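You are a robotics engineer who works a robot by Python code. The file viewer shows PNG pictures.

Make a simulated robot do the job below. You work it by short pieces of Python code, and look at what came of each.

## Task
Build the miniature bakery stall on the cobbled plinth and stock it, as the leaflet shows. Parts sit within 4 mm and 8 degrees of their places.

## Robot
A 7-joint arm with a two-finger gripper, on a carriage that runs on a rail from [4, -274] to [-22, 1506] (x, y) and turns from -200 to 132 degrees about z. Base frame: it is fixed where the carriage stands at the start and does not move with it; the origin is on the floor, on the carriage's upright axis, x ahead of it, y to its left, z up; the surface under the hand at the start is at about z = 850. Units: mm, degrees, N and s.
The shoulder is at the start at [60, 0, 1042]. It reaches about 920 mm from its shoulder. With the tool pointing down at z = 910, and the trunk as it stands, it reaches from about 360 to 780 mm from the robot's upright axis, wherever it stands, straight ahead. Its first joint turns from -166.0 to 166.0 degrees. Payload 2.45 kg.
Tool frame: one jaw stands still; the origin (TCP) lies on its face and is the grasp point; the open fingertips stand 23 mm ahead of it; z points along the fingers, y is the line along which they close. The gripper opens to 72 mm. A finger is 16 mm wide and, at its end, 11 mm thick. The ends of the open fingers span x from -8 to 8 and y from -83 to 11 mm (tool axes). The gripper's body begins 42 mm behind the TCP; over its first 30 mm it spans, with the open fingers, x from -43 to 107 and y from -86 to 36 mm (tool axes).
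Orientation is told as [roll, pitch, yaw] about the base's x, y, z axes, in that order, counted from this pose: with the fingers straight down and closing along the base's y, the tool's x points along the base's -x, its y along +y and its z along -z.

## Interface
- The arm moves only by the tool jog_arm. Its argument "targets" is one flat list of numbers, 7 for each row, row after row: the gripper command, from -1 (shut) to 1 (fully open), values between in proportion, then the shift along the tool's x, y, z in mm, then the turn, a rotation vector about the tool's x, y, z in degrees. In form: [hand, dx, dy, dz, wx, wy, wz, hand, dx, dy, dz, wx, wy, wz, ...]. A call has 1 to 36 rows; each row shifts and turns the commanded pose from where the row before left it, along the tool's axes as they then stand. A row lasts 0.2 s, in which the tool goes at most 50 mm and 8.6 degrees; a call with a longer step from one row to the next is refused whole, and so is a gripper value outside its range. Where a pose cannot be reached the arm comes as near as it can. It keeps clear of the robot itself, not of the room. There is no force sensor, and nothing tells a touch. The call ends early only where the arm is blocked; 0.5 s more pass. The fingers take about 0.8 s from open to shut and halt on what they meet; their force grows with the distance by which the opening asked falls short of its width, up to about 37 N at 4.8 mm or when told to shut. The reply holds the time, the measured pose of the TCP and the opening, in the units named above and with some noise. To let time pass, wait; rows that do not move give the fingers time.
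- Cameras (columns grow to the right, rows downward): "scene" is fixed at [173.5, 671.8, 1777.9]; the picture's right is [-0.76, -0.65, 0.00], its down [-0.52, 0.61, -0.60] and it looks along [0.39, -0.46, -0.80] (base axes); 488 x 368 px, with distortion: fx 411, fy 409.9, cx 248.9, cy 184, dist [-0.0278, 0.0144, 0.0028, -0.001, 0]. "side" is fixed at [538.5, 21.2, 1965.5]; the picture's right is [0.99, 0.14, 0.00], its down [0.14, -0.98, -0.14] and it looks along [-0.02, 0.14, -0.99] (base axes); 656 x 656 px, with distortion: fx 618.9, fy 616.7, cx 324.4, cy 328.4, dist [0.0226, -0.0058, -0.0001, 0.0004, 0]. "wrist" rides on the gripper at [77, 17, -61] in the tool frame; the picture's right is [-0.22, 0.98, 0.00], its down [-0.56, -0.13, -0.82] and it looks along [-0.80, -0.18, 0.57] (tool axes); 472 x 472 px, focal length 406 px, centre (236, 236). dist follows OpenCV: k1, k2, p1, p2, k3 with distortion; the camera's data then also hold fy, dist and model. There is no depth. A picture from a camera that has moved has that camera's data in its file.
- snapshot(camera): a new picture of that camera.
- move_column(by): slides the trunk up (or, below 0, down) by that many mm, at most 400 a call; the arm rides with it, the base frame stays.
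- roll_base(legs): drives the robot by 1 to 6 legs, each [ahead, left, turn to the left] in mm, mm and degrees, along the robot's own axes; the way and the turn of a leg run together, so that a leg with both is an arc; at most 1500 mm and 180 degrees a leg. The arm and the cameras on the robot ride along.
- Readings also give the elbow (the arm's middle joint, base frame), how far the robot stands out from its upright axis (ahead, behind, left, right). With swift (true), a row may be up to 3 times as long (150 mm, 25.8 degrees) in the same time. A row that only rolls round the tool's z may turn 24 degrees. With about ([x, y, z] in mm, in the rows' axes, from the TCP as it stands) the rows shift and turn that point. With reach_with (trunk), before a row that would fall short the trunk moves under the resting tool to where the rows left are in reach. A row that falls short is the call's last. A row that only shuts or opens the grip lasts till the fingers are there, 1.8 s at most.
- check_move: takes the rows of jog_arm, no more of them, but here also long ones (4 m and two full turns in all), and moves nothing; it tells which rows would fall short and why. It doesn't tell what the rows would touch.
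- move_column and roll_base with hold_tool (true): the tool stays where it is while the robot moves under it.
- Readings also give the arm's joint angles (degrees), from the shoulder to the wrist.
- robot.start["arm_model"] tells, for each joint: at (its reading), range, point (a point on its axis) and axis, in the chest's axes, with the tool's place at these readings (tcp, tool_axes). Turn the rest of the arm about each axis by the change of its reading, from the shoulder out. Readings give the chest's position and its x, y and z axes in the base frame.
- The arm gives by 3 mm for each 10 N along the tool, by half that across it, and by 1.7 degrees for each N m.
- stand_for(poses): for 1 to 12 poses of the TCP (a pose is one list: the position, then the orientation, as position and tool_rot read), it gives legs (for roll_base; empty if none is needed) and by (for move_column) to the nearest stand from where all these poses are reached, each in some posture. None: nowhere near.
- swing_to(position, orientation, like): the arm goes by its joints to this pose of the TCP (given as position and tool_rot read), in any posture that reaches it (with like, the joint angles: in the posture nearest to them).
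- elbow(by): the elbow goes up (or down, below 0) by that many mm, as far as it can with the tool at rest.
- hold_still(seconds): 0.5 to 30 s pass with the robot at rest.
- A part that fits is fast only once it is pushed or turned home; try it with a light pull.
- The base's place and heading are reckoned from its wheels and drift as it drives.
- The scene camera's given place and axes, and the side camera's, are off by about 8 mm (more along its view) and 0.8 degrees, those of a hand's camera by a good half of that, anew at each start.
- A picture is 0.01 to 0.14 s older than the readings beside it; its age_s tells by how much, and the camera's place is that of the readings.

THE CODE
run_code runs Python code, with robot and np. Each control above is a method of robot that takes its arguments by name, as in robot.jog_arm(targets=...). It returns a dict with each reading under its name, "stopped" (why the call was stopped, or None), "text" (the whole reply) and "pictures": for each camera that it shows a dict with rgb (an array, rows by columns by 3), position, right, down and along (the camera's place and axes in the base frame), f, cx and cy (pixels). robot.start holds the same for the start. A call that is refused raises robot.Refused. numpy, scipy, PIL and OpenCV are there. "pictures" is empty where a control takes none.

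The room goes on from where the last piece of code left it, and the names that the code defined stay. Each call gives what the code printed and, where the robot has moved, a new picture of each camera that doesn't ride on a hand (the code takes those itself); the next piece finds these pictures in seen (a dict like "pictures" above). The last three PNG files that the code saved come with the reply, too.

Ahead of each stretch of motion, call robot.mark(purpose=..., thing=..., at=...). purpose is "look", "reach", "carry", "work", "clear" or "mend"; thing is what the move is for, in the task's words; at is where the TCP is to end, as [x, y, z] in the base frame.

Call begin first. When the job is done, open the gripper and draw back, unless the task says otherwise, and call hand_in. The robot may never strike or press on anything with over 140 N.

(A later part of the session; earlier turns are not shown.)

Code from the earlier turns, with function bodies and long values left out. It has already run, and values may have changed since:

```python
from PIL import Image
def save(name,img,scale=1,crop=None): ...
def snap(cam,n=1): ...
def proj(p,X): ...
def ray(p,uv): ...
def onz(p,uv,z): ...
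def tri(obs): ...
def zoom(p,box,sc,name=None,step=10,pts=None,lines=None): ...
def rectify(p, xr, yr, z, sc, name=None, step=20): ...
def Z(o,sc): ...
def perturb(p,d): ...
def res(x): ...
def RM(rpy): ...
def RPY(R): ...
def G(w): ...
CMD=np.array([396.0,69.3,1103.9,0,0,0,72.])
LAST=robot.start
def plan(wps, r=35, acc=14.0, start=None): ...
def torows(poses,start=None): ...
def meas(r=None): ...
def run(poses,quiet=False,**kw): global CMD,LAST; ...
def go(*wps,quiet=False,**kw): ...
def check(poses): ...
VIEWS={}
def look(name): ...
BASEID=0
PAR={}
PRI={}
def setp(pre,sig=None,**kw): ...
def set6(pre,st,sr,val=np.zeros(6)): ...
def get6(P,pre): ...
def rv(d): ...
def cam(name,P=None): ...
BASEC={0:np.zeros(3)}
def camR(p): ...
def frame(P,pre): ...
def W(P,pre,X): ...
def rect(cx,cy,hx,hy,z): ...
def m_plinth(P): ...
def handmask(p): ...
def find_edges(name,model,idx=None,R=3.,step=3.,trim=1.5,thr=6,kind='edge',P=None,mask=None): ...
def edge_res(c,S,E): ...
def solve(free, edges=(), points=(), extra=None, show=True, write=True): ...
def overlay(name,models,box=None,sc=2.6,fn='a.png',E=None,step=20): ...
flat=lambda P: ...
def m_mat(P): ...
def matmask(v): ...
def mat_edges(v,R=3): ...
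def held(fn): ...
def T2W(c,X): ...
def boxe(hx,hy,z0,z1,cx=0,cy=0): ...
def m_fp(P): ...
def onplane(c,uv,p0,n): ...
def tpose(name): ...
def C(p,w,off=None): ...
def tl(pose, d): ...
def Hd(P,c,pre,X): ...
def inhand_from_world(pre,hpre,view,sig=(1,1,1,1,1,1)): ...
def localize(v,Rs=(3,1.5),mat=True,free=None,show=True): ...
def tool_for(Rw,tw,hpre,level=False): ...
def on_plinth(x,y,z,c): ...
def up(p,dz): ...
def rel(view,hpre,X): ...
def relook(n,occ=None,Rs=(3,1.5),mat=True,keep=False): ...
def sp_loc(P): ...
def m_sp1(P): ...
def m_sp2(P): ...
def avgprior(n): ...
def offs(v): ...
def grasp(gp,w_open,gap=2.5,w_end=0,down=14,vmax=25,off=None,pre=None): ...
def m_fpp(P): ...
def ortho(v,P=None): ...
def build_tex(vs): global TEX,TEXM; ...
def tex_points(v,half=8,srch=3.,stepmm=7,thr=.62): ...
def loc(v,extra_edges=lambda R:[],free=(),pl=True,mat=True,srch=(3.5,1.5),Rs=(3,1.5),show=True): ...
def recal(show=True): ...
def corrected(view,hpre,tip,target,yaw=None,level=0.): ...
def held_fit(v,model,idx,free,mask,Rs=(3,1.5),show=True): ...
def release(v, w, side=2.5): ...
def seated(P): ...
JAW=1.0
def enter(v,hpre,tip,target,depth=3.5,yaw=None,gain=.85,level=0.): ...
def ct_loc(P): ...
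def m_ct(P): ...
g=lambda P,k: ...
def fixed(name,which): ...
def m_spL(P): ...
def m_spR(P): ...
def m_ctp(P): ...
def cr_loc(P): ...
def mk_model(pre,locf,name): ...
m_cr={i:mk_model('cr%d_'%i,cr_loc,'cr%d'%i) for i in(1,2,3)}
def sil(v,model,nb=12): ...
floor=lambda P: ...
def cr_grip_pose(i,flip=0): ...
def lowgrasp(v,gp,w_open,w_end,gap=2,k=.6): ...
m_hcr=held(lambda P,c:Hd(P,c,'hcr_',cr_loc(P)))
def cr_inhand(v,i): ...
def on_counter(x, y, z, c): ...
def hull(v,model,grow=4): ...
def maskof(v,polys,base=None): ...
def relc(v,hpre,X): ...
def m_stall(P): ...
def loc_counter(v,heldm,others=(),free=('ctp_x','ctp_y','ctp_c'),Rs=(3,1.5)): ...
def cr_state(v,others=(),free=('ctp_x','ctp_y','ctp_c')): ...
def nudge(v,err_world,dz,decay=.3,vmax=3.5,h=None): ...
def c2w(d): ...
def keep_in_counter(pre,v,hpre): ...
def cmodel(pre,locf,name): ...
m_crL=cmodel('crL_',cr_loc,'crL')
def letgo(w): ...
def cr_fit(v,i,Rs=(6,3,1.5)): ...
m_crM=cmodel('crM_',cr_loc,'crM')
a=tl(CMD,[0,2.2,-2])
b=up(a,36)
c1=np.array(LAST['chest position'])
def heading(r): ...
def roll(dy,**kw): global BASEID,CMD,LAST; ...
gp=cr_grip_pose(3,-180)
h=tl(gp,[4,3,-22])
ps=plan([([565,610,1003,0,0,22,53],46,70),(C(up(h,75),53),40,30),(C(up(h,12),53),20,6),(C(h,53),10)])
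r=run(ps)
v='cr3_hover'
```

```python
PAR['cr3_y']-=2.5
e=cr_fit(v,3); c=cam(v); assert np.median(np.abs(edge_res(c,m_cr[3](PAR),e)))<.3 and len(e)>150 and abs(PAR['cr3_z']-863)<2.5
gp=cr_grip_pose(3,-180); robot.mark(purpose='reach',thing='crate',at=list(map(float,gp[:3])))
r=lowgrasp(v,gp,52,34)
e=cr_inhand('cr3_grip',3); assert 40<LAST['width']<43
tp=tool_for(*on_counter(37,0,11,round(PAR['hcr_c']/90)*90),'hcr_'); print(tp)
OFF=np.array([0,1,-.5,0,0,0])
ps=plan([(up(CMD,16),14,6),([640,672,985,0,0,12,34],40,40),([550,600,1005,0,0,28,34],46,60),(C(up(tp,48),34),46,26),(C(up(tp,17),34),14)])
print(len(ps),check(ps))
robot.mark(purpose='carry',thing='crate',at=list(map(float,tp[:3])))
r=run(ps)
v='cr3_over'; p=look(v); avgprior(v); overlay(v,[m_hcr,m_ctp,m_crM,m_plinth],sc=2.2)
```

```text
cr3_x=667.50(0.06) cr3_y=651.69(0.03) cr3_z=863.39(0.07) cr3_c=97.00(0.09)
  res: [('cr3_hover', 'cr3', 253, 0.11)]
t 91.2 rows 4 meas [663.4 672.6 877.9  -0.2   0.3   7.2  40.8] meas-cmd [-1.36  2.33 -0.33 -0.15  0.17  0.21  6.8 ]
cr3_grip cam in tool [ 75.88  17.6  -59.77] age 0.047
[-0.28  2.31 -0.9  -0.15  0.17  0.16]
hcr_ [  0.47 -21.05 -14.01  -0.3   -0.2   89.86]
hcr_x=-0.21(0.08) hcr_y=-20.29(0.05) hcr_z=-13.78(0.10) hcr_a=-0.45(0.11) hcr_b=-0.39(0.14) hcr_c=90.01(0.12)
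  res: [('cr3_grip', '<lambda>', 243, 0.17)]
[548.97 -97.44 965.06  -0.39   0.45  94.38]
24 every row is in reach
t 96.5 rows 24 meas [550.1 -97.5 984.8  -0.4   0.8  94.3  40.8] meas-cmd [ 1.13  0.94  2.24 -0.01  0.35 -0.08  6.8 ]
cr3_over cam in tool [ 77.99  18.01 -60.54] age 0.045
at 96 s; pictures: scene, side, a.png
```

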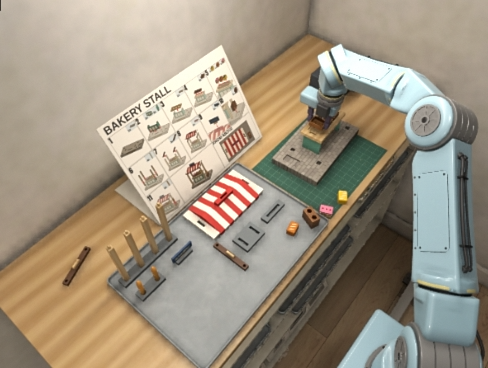

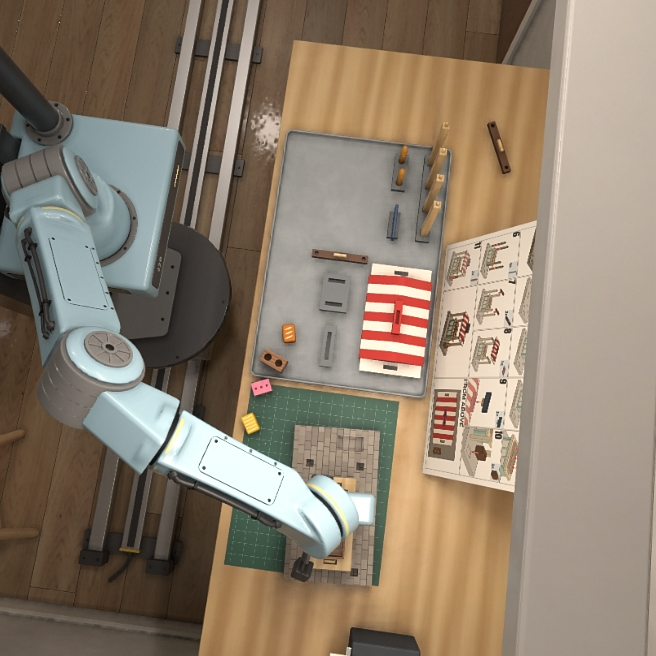

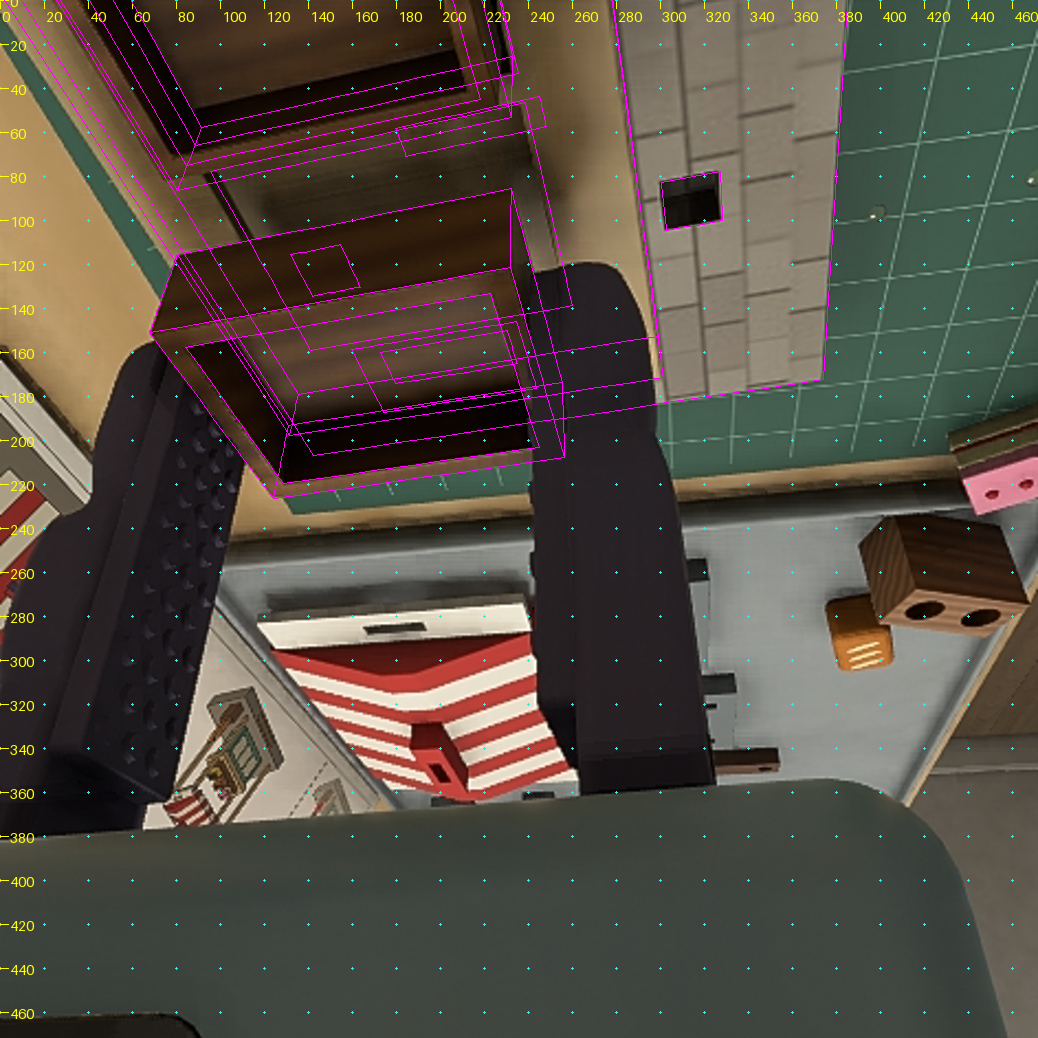

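```python
p=VIEWS[v]; p['occ']=[hull(v,m_hcr),hull(v,m_stall),hull(v,m_crM)]; p.pop('_m',None)
loc(v,free=['base1x','base1y'])
setp('ctp_',x=(.9,1),y=(-1,2)); setp('crM_',x=(0,.6),y=(0,.6),z=(10.85,.1),c=(90,.5))
def fit_counter(v,crs,heldm=None,Rs=(5,2.5,1.5),free=()):
    for R_ in Rs:
        occ=[hull(v,heldm,3)] if heldm else []
        ed=[(v,m_ctp,find_edges(v,m_ctp,[0,1,2,3]+list(range(12,32)),R=R_,mask=maskof(v,occ+[hull(v,m,2) for m in crs])),.25)]
        ed+=[(v,m,find_edges(v,m,[0,1,2,3,12,13,14,15],R=R_,mask=maskof(v,occ),thr=4),.3) for m in crs]
        solve(['ctp_x','ctp_y','ctp_c']+[m.__name__+'_'+k for m in crs for k in 'xyc']+list(free),edges=ed,show=R_==Rs[-1])
    return ed
ed=fit_counter(v,[m_crM],m_hcr)
e=held_fit(v,m_hcr,sil(v,m_hcr)[0]+[12,13,14,15],['hcr_*'],maskof(v,[]),Rs=(2.5,1.5))
X=relc(v,'hcr_',[[0,0,-13.85],[21,16,-13.85],[21,-16,-13.85],[-21,16,-13.85],[-21,-16,-13.85]]); print(X)
overlay(v,[m_hcr,m_ctp,m_crM],(30,0,310,240),4,E=np.vstack([x[2] for x in ed]))
```

```text
base1x=-0.59(0.46) base1y=0.78(0.46)
  res: [('cr3_over', 'm_plinth', 65, 0.13), ('cr3_over', 'm_mat', 181, 0.12)]
  tex 47 med px [0.11 0.07]
  true [549.54 -96.63 984.03  -0.59   0.75  94.31] true-cmd [ 0.57  1.81  1.47 -0.2   0.3  -0.07] v [ 0.14  0.2  -0.61 -0.06 -0.03  0.11] sd [0.45 0.45 0.2  0.05 0.05 0.03]
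ctp_x=1.45(0.04) ctp_y=-0.81(0.58) ctp_c=90.54(0.08) crM_x=0.02(0.57) crM_y=0.15(0.05) crM_c=89.59(0.15)
  res: [('cr3_over', 'm_ctp', 82, 0.31), ('cr3_over', 'crM', 162, 0.39)]
hcr_x=-0.24(0.07) hcr_y=-20.16(0.04) hcr_z=-13.66(0.08) hcr_a=-0.22(0.11) hcr_b=-0.27(0.12) hcr_c=89.82(0.10)
  res: [('cr3_over', '<lambda>', 230, 0.15)]
[[ 38.34  -0.44  16.32]
 [ 22.64  20.79  16.34]
 [ 54.64  20.33  16.05]
 [ 22.05 -21.21  16.58]
 [ 54.04 -21.66  16.29]]
at 96 s; pictures: a.png
```

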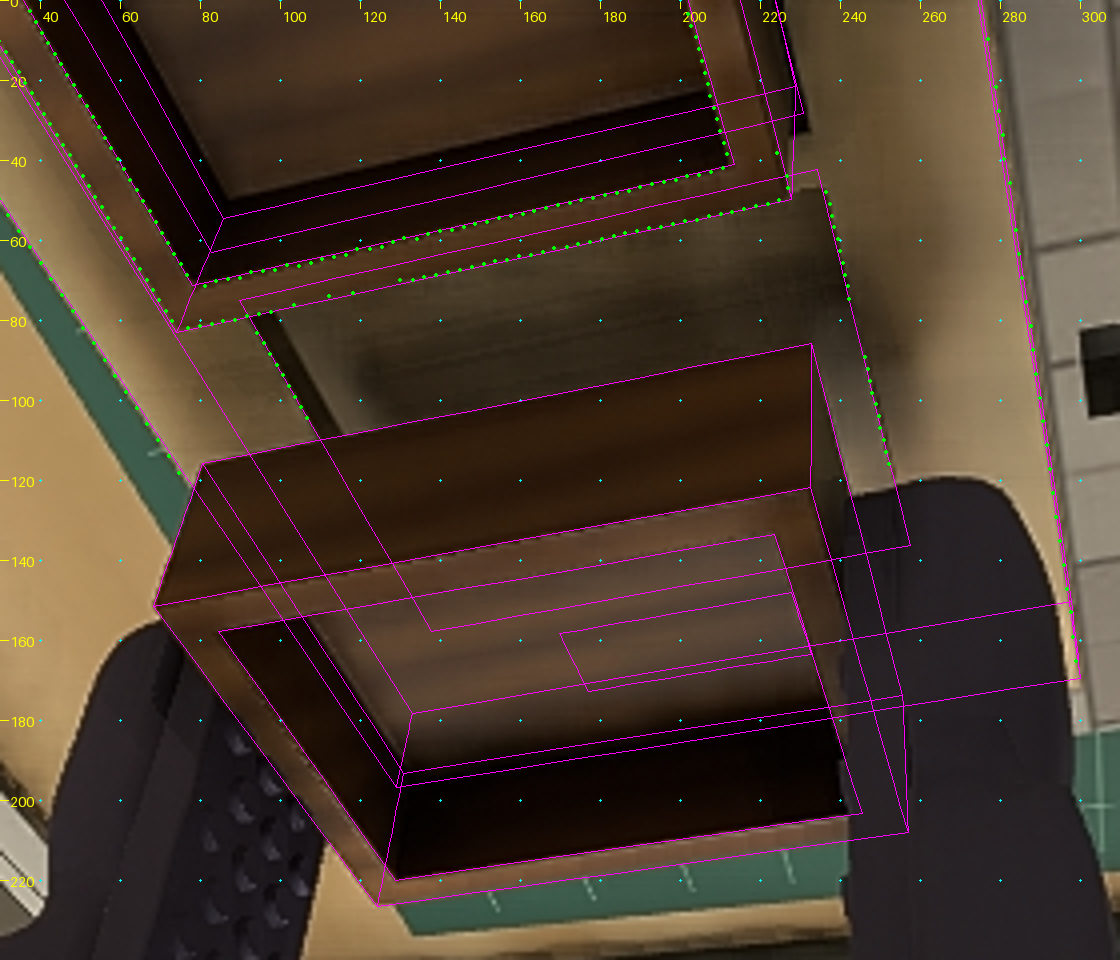

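```python
def bright(p,g=2.2):
    q=dict(p); q['rgb']=np.uint8(255*(p['rgb']/255.)**(1/g)); return q
zoom(bright(VIEWS['cr3_over'],1.8),(180,0,290,130),9,'a.png')
zoom(bright(VIEWS['cr2_in'],1.8),(180,30,290,160),9,'b.png')
zoom(bright(VIEWS['cr1_in'],1.8),(60,50,260,160),6,'c.png')
```

```text
at 96 s; pictures: a.png, b.png, c.png
```

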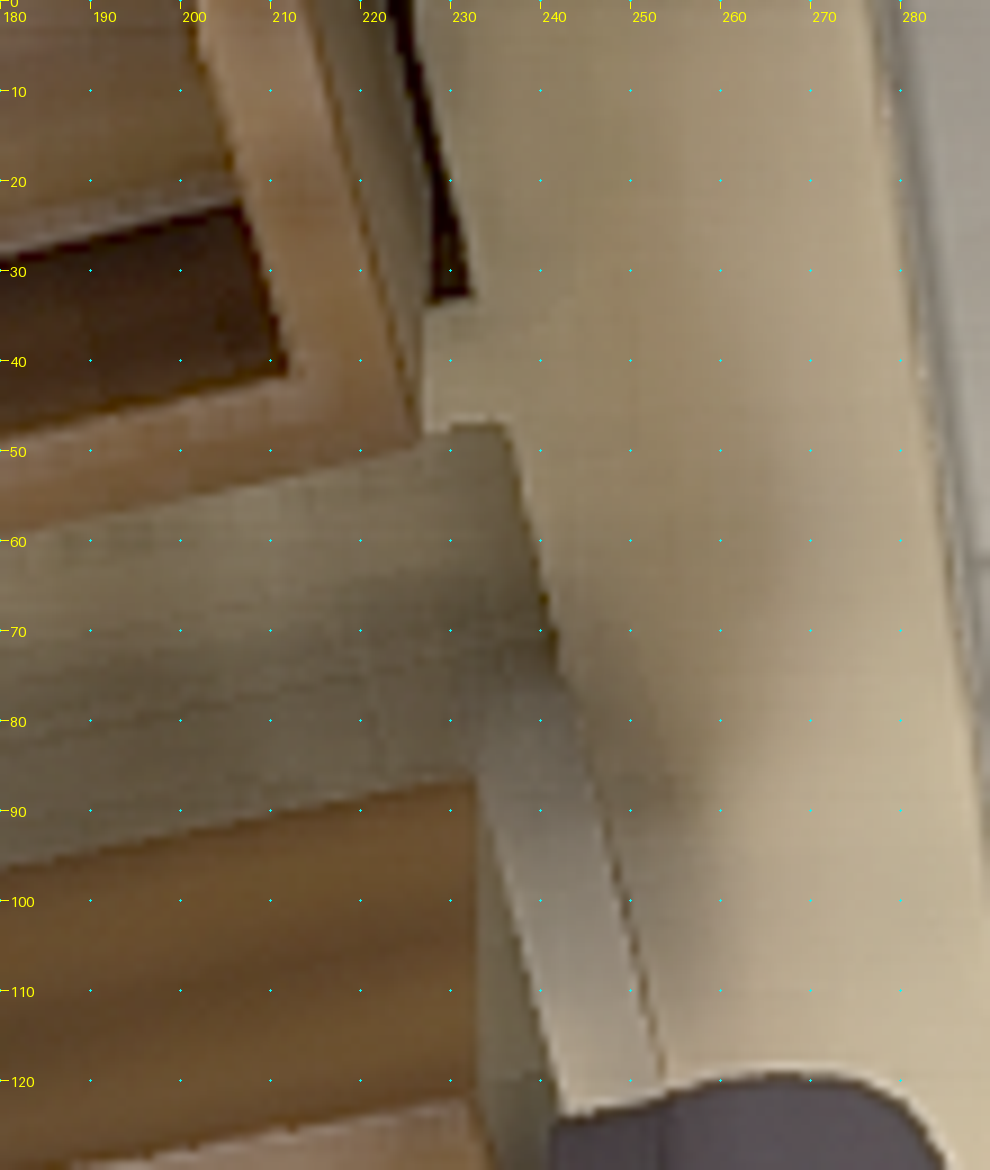

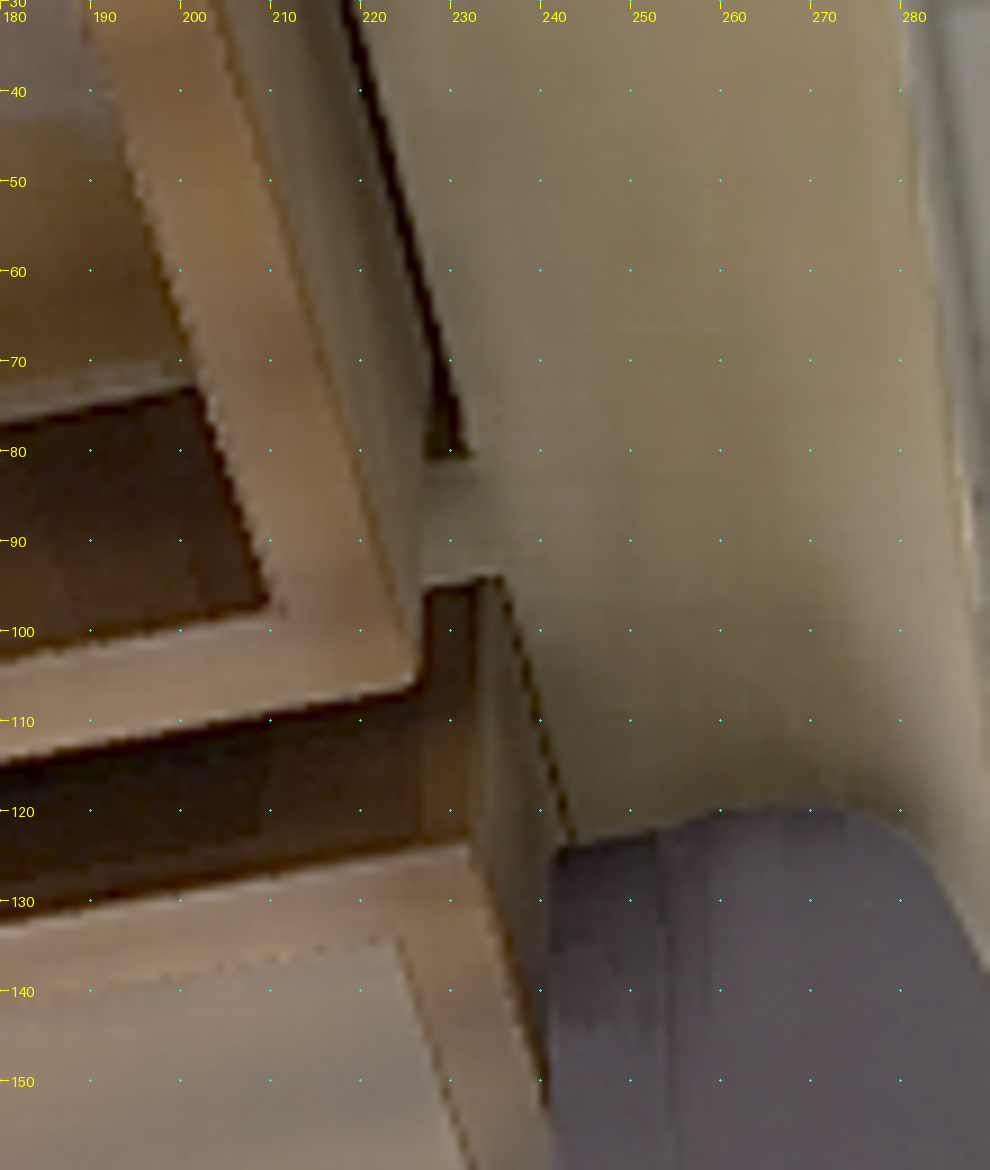

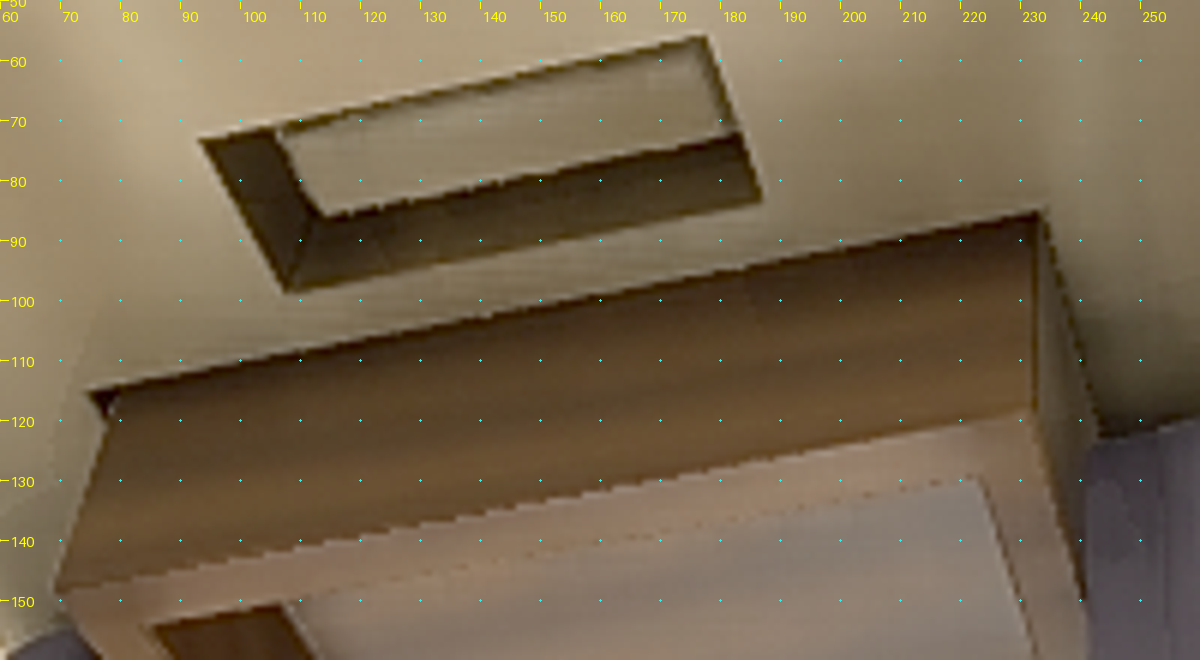

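```python
def cpt(X): return lambda P:W(P,'pl_',W(P,'ctp_',X))
rw,rl,rp=PAR['ct_rw'],PAR['ct_rl'],PAR['ct_rp']
PCN=[(v,cpt([rw,rl,0]),np.array([232.4,32.8]),.3),(v,cpt([rp-rw,rl,0]),np.array([236.3,46.6]),.3)]
e=ed[0][2]; e=e[np.isin(e[:,0],[0,2,28,30])]
solve(['ctp_x','ctp_y','ctp_c'],edges=[(v,m_ctp,e,.25)],points=PCN)
setp('crM_',x=(-1,2),z=(10.85,2),a=(0,2),b=(0,2)); solve(['crM_*'],edges=[ed[1]])
c=cam(v); print([proj(c,f(PAR))-uv for _,f,uv,_ in PCN])
X=relc(v,'hcr_',[[0,0,-13.85],[21,16,-13.85],[21,-16,-13.85],[-21,16,-13.85],[-21,-16,-13.85]]); print(X)
```

```text
ctp_x=1.40(0.04) ctp_y=0.41(0.07) ctp_c=90.51(0.08)
  res: [('cr3_over', 'm_ctp', 82, 0.31)]
crM_x=-0.86(0.23) crM_y=-0.22(0.08) crM_z=10.35(0.32) crM_c=89.82(0.29) crM_a=0.56(0.68) crM_b=-0.40(0.57)
  res: [('cr3_over', 'crM', 162, 0.24)]
[array([-0.2 ,  0.18]), array([-0.77, -0.03])]
[[ 37.12  -0.46  16.32]
 [ 21.41  20.76  16.34]
 [ 53.41  20.32  16.05]
 [ 20.84 -21.23  16.58]
 [ 52.83 -21.67  16.29]]
at 96 s; pictures: none, as the robot has not moved
```

```python
robot.mark(purpose='work',thing='crate',at=list(map(float,tp[:3])))
tgt=W(PAR,'pl_',W(PAR,'ctp_',[37,0,1.8]))
q=corrected(v,'hcr_',[0,0,-13.85],tgt,yaw=PAR['pl_c']+.4); q[:3]+=.5*(offs(v)[:3]-np.array([0,1,0]))
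r=go((q,6))
def cr_state2(v,crs):
    e=held_fit(v,m_hcr,sil(v,m_hcr)[0]+[12,13,14,15],['hcr_*'],maskof(v,[]),Rs=(2.5,1.5),show=False)
    p=VIEWS[v]; p['occ']=[hull(v,m_hcr),hull(v,m_stall)]+[hull(v,m) for m in crs]; p.pop('_m',None); loc(v,show=False)
    X=relc(v,'hcr_',[[0,0,-13.85],[21,16,-13.85],[21,-16,-13.85],[-21,16,-13.85],[-21,-16,-13.85]]); print(X); return X
v='cr3_over2'; p=look(v); avgprior(v); X=cr_state2(v,[m_crM]); BIAS=np.array([0,1,0])
if np.abs(X[0,:2]-[37,0]).max()<1.3 and X[0,2]>.3:
    nudge(v,c2w(X[0]-[37,0,0]),-X[0,2]-3.8,decay=.15,h=min(.7,max(X[0,2]-.5,.1)))
    v='cr3_in'; p=look(v); avgprior(v); X=cr_state2(v,[m_crM])
overlay(v,[],(20,20,300,280),3.5)
```

```text
shift [ -0.43  -0.4  -14.52   0.     0.     0.68   0.  ]
t 97.5 rows 3 meas [549.8 -97.4 969.4  -0.5   0.7  95.4  40.8] meas-cmd [ 0.98  1.04  0.62 -0.11  0.25  0.34  6.8 ]
cr3_over2 cam in tool [ 75.94  17.84 -59.53] age 0.029
  tex 48 med px [0.16 0.05]
  true [550.34 -96.54 968.73  -0.56   0.66  95.33] true-cmd [ 1.52  1.9  -0.05 -0.17  0.2   0.27] v [ 1.3  -1.86  0.53 -0.08  0.01  0.06] sd [0.08 0.08 0.14 0.04 0.04 0.03]
[[ 37.43  -1.17   1.12]
 [ 21.28  19.72   1.14]
 [ 53.28  19.94   0.9 ]
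 [ 21.58 -22.28   1.34]
 [ 53.58 -22.06   1.11]]
  nudge [-0.9 -0.4] -4.923094531709853
t 98.3 rows 2 meas [548.7 -98.4 967.7  -0.8   0.6  95.4  40.8] meas-cmd [ 0.78  0.44  3.85 -0.41  0.15  0.34  6.8 ]
cr3_in cam in tool [ 76.15  18.45 -60.37] age 0.019
  tex 50 med px [0.13 0.06]
  true [548.94 -97.13 967.15  -0.93   0.59  95.29] true-cmd [ 1.02  1.71  3.3  -0.55  0.14  0.23] v [ 1.38 -1.14 -0.16 -0.07  0.06  0.07] sd [0.08 0.08 0.14 0.04 0.04 0.03]
[[ 37.11   0.03  -0.43]
 [ 21.    20.95  -0.54]
 [ 53.    21.11  -0.75]
 [ 21.22 -21.05  -0.11]
 [ 53.22 -20.88  -0.32]]
at 98 s; pictures: scene, side, a.png
```

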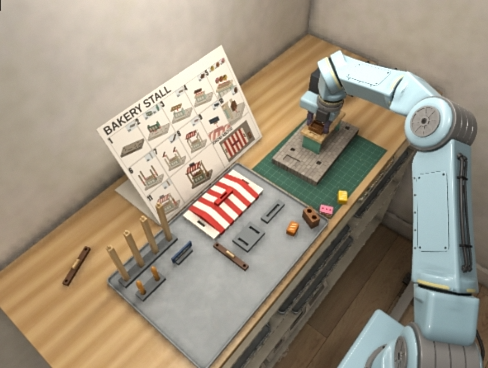

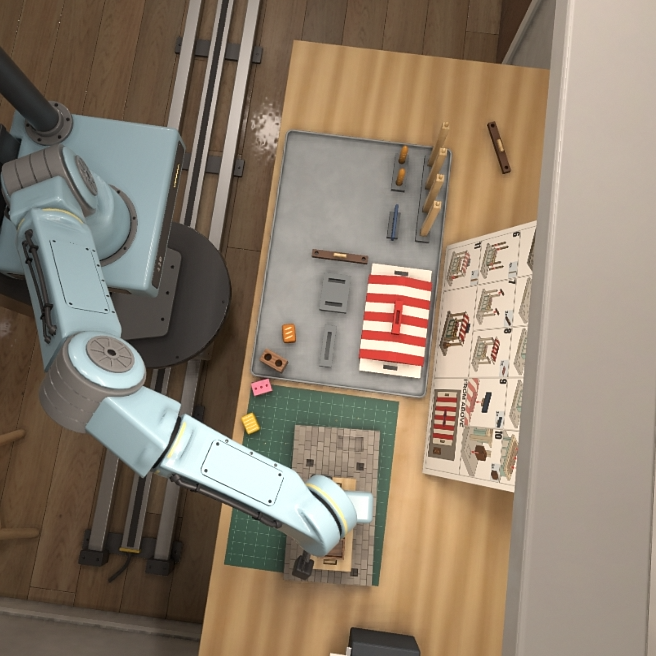

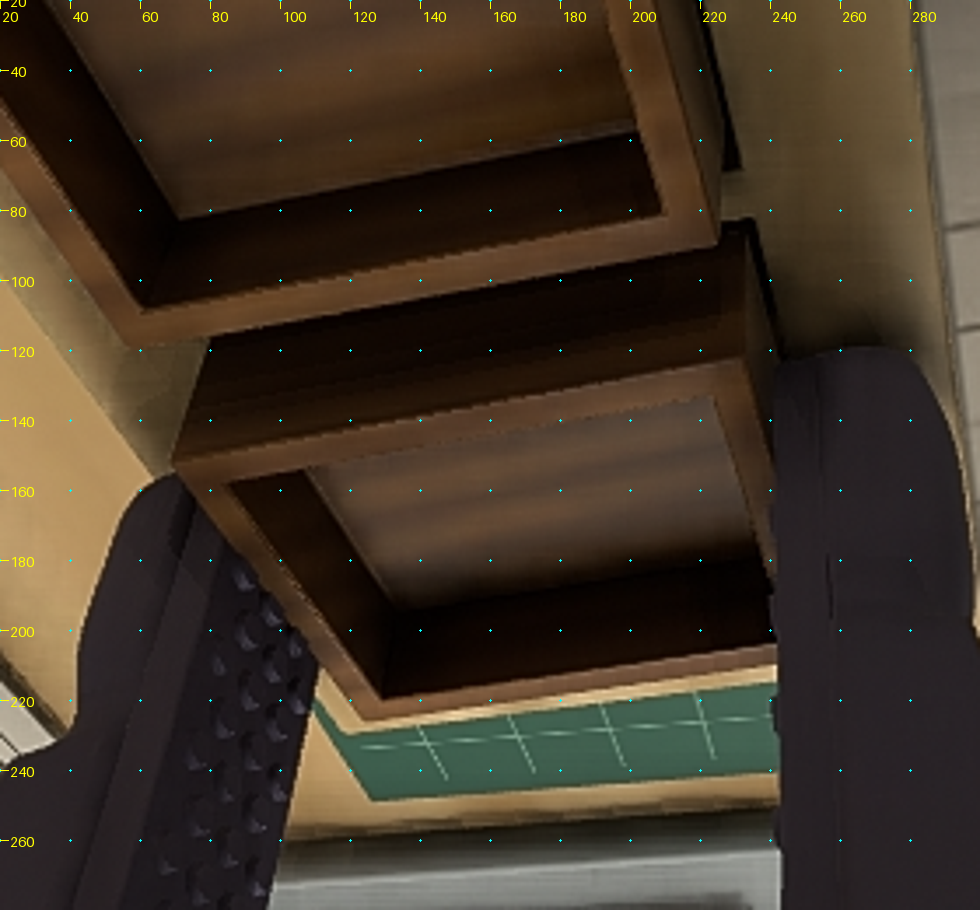

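```python
c=cam(v); zc=PAR['pl_z']+68
cor=onz(c,[235.4,82.2],zc); Xb=Hd(PAR,c,'hcr_',[-21,16,-13.85]) 
cands=Hd(PAR,c,'hcr_',[[a,b,-13.85] for a in(-21,21) for b in(-16,16)]); Xb=cands[np.argmin(np.linalg.norm(cands-cor,axis=1))]
print('crate corner minus recess corner, plinth axes',(Xb-cor)@frame(PAR,'pl_')[0])
q=CMD.copy(); q[2]+=2.6; q2=q+[-.5,-.8,0,0,0,-.2,0]
r=run([q,q2,up(q2,-1.5),up(q2,-3)])
v='cr3_in2'; p=look(v); avgprior(v); X=cr_state2(v,[m_crM])
overlay(v,[],(20,20,300,280),3.5)
```

```text
crate corner minus recess corner, plinth axes [ 0.91  1.26 -0.54]
t 99.5 rows 4 meas [547.3 -99.1 962.9  -0.5   0.7  95.3  40.8] meas-cmd [-0.12  0.54 -0.55 -0.11  0.25  0.44  6.8 ]
cr3_in2 cam in tool [ 75.81  16.47 -61.52] age 0.02
  tex 52 med px [0.17 0.06]
  true [547.99 -97.86 963.96  -0.59   0.67  95.3 ] true-cmd [ 0.57  1.78  0.51 -0.2   0.21  0.44] v [ 0.17 -1.6   0.47  0.07  0.04  0.03] sd [0.09 0.09 0.15 0.05 0.04 0.03]
[[ 36.56   1.05  -3.91]
 [ 20.47  21.97  -3.97]
 [ 52.47  22.12  -4.18]
 [ 20.66 -20.02  -3.65]
 [ 52.66 -19.88  -3.86]]
at 100 s; pictures: scene, side, a.png
```

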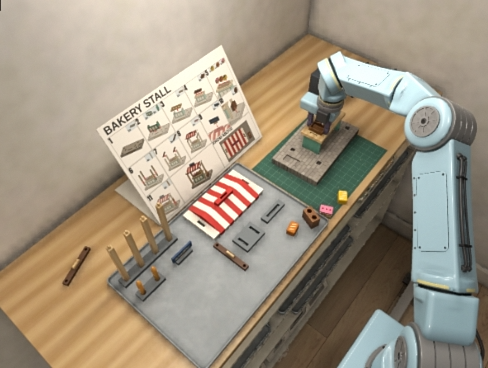

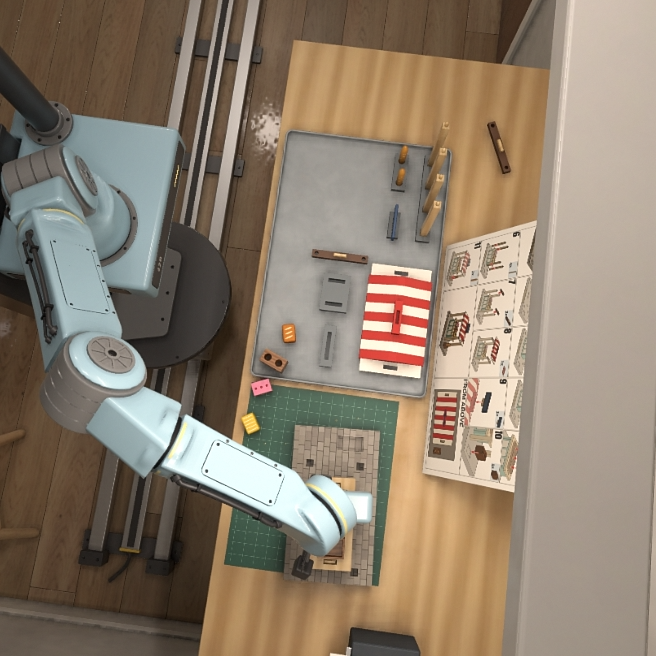

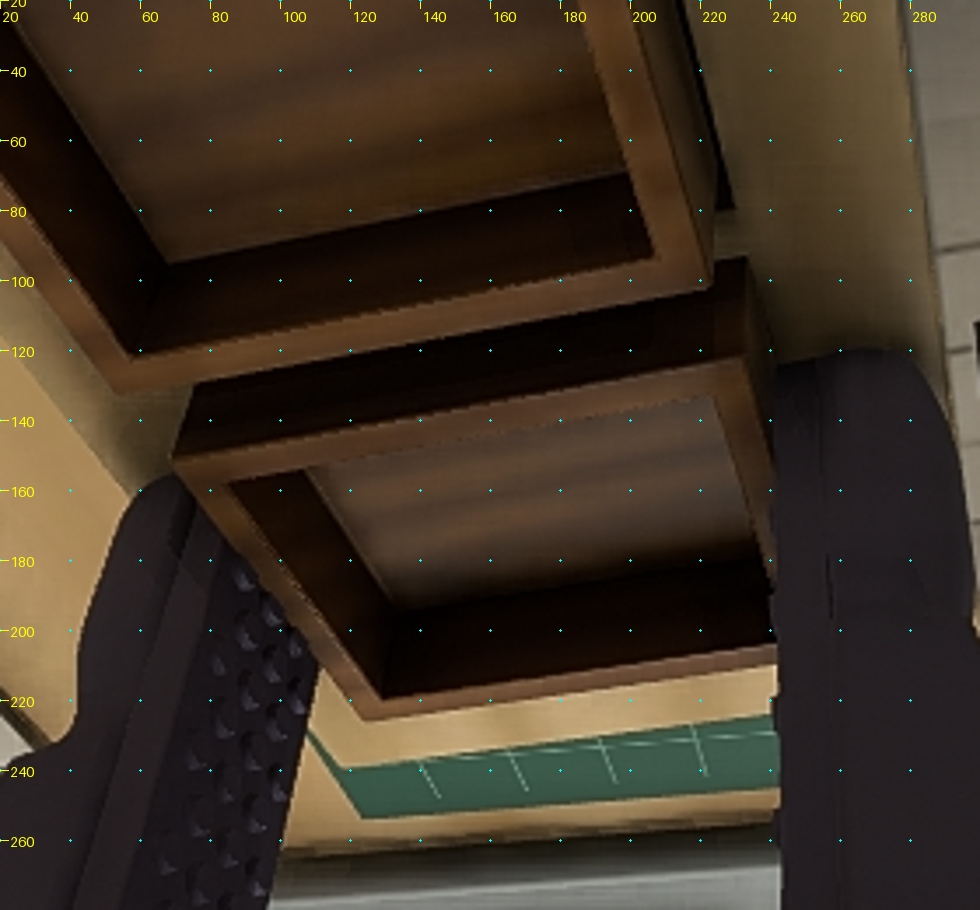

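```python
keep_in_counter('crR_','cr3_in2','hcr_'); PAR['crR_y']=.5; PAR['crR_z']=10.1; m_crR=cmodel('crR_',cr_loc,'crR')
def gd_loc(pre): return lambda P:boxe(P[pre+'l'],P[pre+'w'],-P[pre+'h'],0)
setp('ck_',x=413.6,y=70,z=(871,3),c=(22,10),l=(16,2),w=(11,2),h=(20.5,3))
setp('ye_',x=405.5,y=4.5,z=(871,3),c=(-55,10),l=(16,2),w=(11,2),h=(20.5,3))
setp('br_',x=447.8,y=174,z=(876,3),c=(102,10),l=(16,2),w=(11,2),h=(21,3))
m_gd={k:mk_model(k+'_',gd_loc(k+'_'),k) for k in('ck','ye','br')}
ims=[overlay('fp_grip',list(m_gd.values()),(0,0,170,345),3.4,None,step=0),overlay('fp_hover',list(m_gd.values()),(0,0,170,345),3.4,None,step=0)]
Image.fromarray(np.hstack([np.array(i) for i in ims])).save('a.png')
overlay('cr1_over',list(m_gd.values()),(350,190,472,360),6,'b.png',step=0)
overlay('sd',list(m_gd.values()),(230,310,320,445),8,'c.png',step=0)
```

```text
at 100 s; pictures: a.png, b.png, c.png
```

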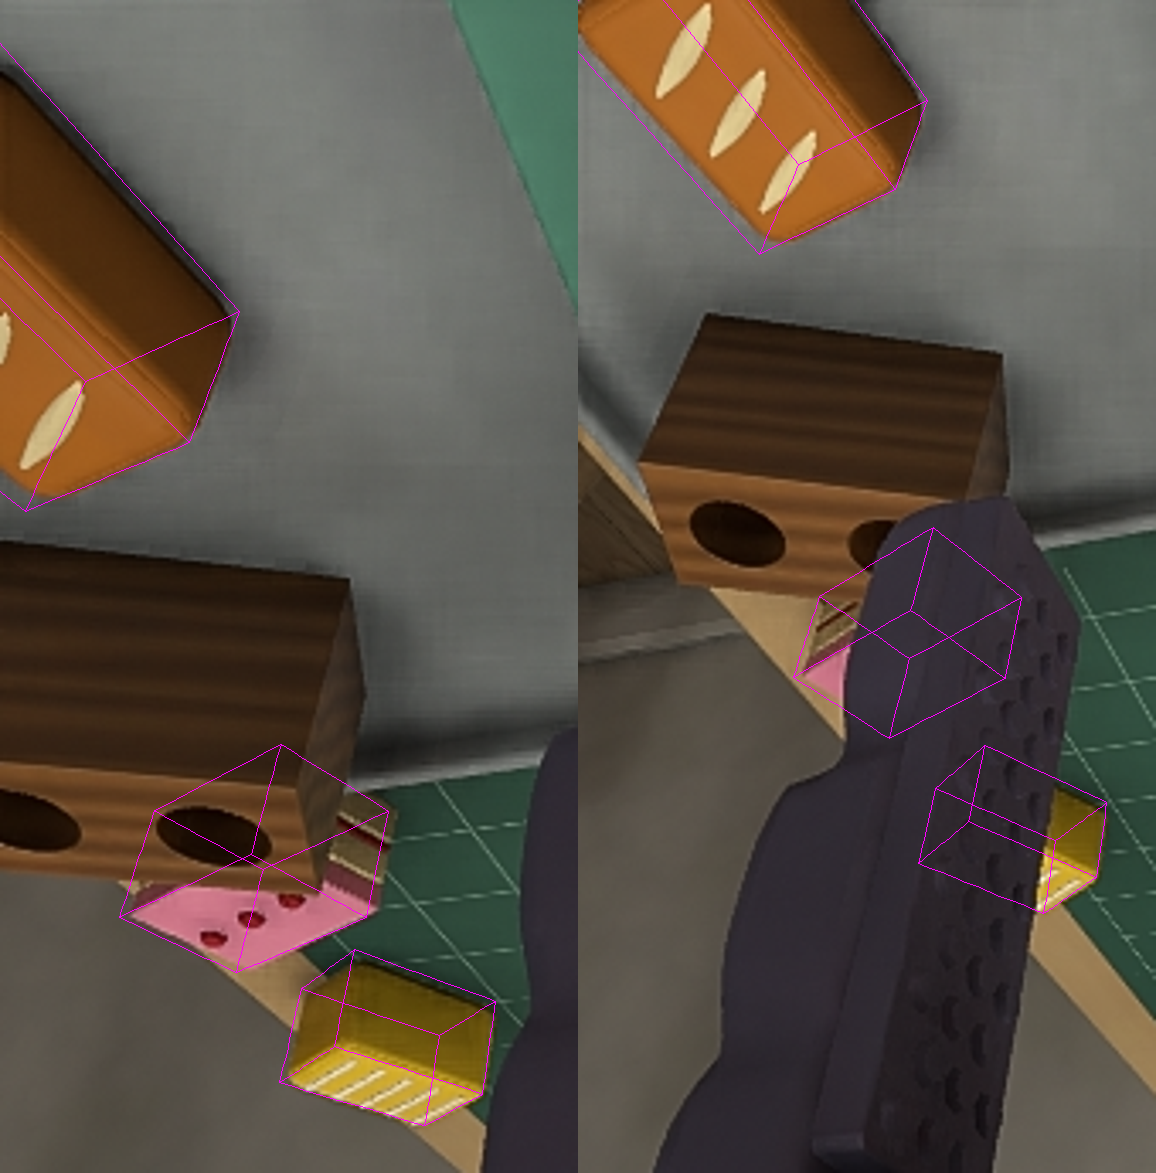

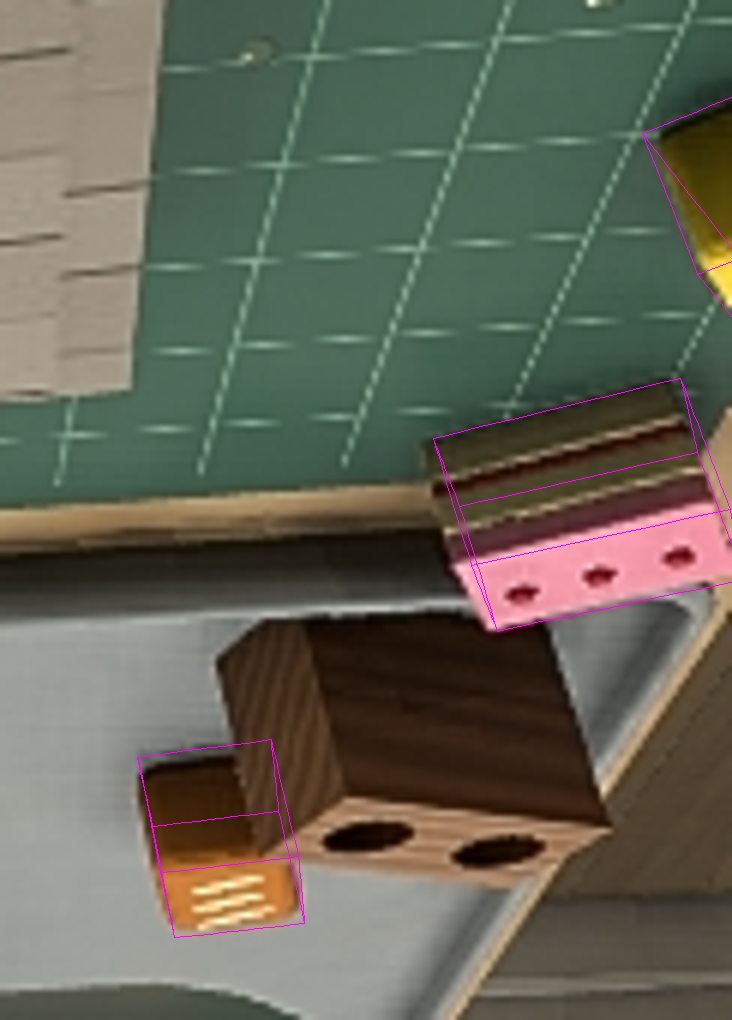

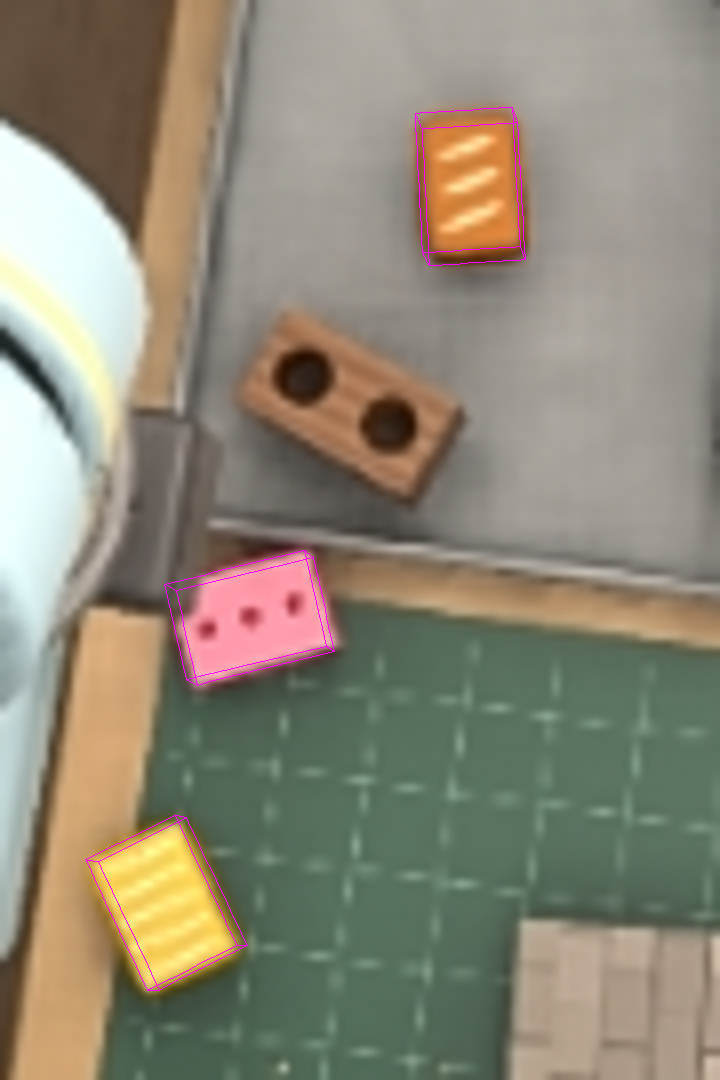

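```python
PAR['ck_x']+=1
def gd_grip(k,flip=0,depth=7.5):
    g=lambda n:PAR[k+'_'+n]
    return tl([g('x'),g('y'),g('z')+23-depth,0,0,g('c')+90+flip],[0,g('l')-JAW,0])
robot.mark(purpose='clear',thing='crate',at=[546,-98,1000]); letgo(51)
gp=gd_grip('ck'); robot.mark(purpose='reach',thing='pink cake',at=list(map(float,gp[:3])))
OFF=np.array([-.8,1.5,0,0,0,0]); a=tl(CMD,[0,2.2,-2]); b=up(a,36); h=tl(gp,[4,3,-20])
r=go((a,5,1),(b,25,18),(C(up(h,75)+[12,-12,0,0,0,-2],43),46,40),(C(up(h,12),43),20,6),(C(h,43),10))
v='ck_hover'; p=look(v); avgprior(v); print(offs(v)); overlay(v,[m_gd['ck']],sc=2.4)
```

```text
t 102.9 rows 11 meas [401.1  58.6 906.6   0.2   0.1 111.9  43.4] meas-cmd [ 0.89  0.55  0.1   0.2   0.1  -0.1   0.4 ]
ck_hover cam in tool [ 77.03  17.45 -60.41] age 0.04
[ 0.35  1.92 -0.1   0.12  0.07 -0.13]
at 103 s; pictures: scene, side, a.png
```

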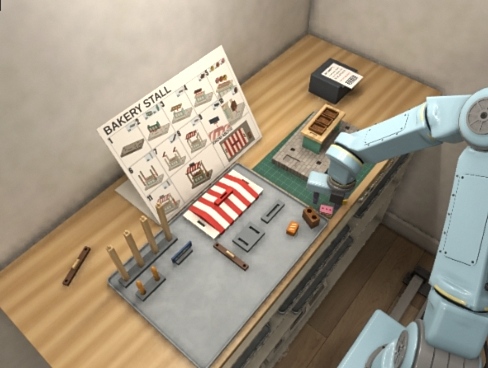

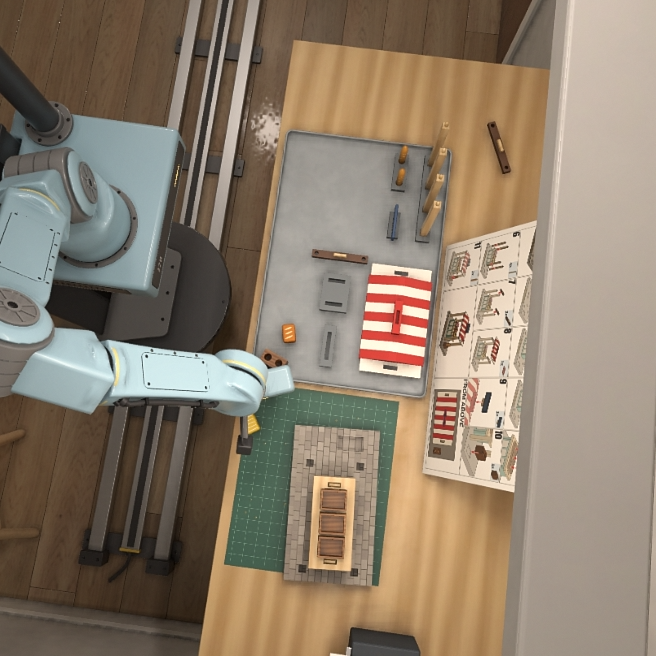

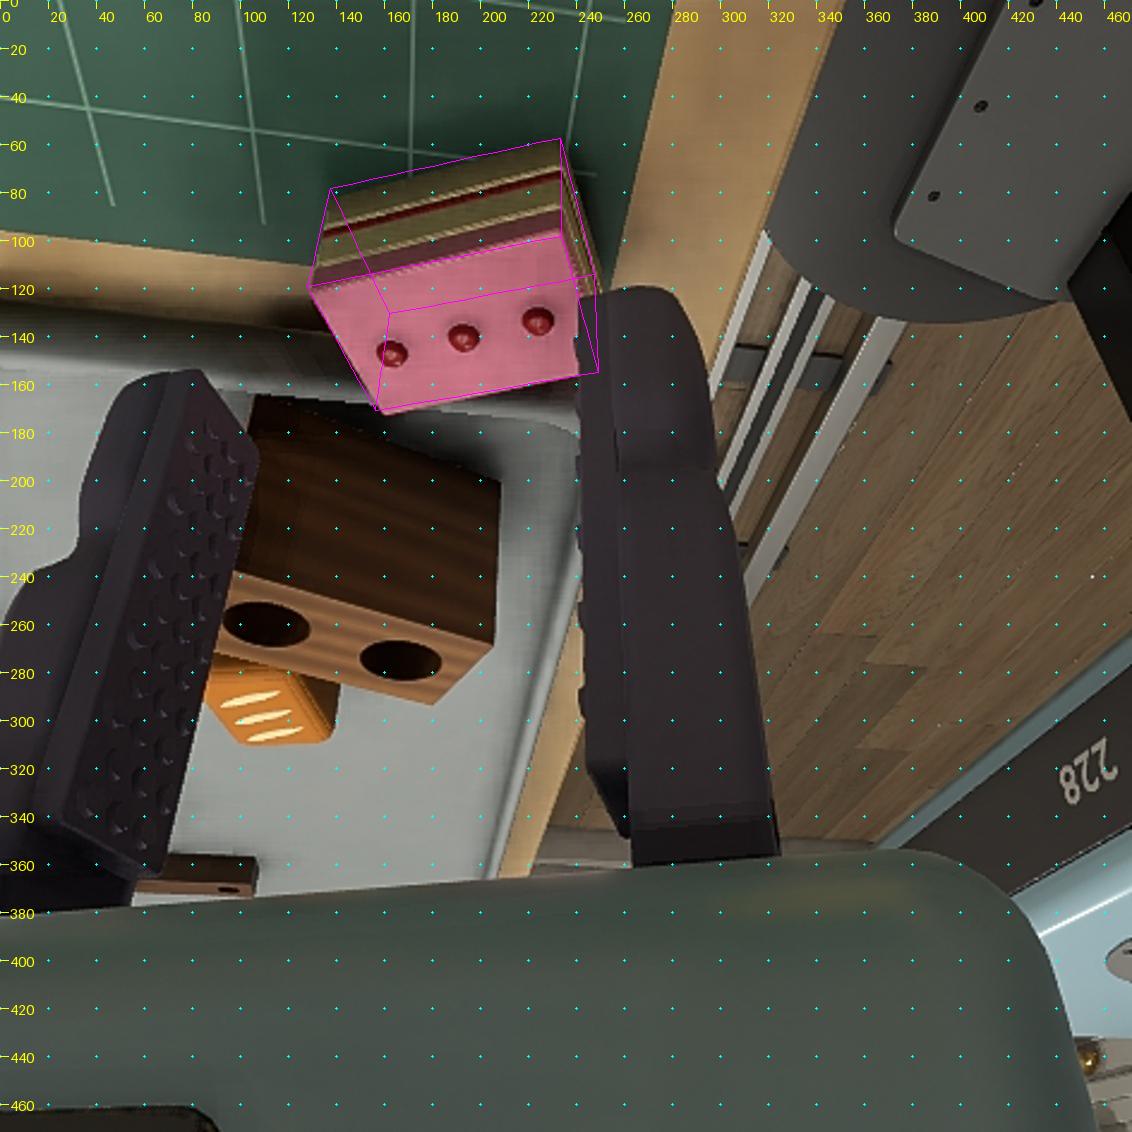

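```python
def gd_fit(v,k,floor,Rs=(3,2,1.5),idx=None,show=True):
    for R_ in Rs:
        e=find_edges(v,m_gd[k],sil(v,m_gd[k])[1] if idx is None else idx,R=R_,thr=4,trim=6)
        solve([k+'_*'],edges=[(v,m_gd[k],e,.4)],extra=lambda P:np.array([(P[k+'_z']-P[k+'_h']-floor)/.3]),show=R_==Rs[-1])
    return e
e=gd_fit(v,'ck',850.6,idx=sil(v,m_gd['ck'])[0]); overlay(v,[m_gd['ck']],(100,40,280,200),4,'b.png',E=e)
gp=gd_grip('ck'); r=lowgrasp(v,gp,42,24)
def gd_inhand(v,k):
    p=look(v); avgprior(v); print(offs(v),LAST['width'])
    inhand_from_world(k+'_','hg_',v,sig=(1.5,2,.8,.5,.5,1)); setp('hg_',y=(JAW-PAR[k+'_l'],.4),c=(round(PAR['hg_c']/90)*90,.5))
    m=held(lambda P,c:Hd(P,c,'hg_',gd_loc(k+'_')(P)))
    for R_ in(6,3,1.5):
        e=find_edges(v,m,sil(v,m)[1],R=R_,thr=4,trim=6); solve(['hg_*'],edges=[(v,m,e,.4)],show=R_<2)
    return m,e
m_hg,e=gd_inhand('ck_grip','ck'); overlay('ck_grip',[m_hg],(80,40,280,240),3.5,'c.png',E=e)
assert abs(LAST['width']-2*PAR['ck_l'])<3
def gd_target(k,cr):
    return tool_for(*on_counter(PAR[cr+'x'],PAR[cr+'y'],-.8+PAR[k+'_h'],round(PAR['hg_c']/90)*90),'hg_')
PAR['crL_x']=-36.6
tp=gd_target('ck','crL_'); print(tp); OFF=np.array([.3,1.5,0,0,0,0])
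robot.mark(purpose='carry',thing='pink cake',at=list(map(float,tp[:3])))
q=up(CMD,110); q[0]+=25; q[1]-=30; q[5]-=4
r=go((up(CMD,20),16,8),(q,40,40),(C(up(tp,40),24),46,22),(C(up(tp,15),24),12))
v='ck_over'; p=look(v); avgprior(v); overlay(v,[m_hg,m_ctp,m_crL,m_crM],sc=2.2)
```

```text
ck_x=413.95(0.03) ck_y=70.83(0.24) ck_z=870.14(0.28) ck_c=24.73(0.21) ck_l=16.42(0.06) ck_w=11.36(0.06) ck_h=19.54(0.14)
  res: [('ck_hover', 'ck', 134, 0.19)]
t 105.2 rows 5 meas [400.6  64.4 886.6  -0.5   0.  115.1  31.6] meas-cmd [ 1.13  1.3   0.9  -0.43  0.04  0.29  7.6 ]
ck_grip cam in tool [ 76.45  16.83 -61.75] age 0.025
[ 0.73  2.96  1.24 -0.43  0.13  0.23] 31.6
hg_ [ -1.48 -14.33 -16.94   0.08   0.5  -90.3 ]
hg_x=-2.22(0.14) hg_y=-15.54(0.11) hg_z=-17.21(0.15) hg_a=-0.06(0.46) hg_b=0.50(0.34) hg_c=-90.12(0.30)
  res: [('ck_grip', '<lambda>', 86, 0.19)]
[ 559.93 -168.33  976.23   -0.5    -0.06   95.04]
t 108.3 rows 12 meas [ 558.2 -169.4  992.5   -0.7    0.    95.2   31.6] meas-cmd [-1.43  0.43  1.27 -0.2   0.06  0.16  7.6 ]
ck_over cam in tool [ 76.53  16.78 -59.91] age 0.021
at 108 s; pictures: scene, side, b.png, c.png, a.png
```

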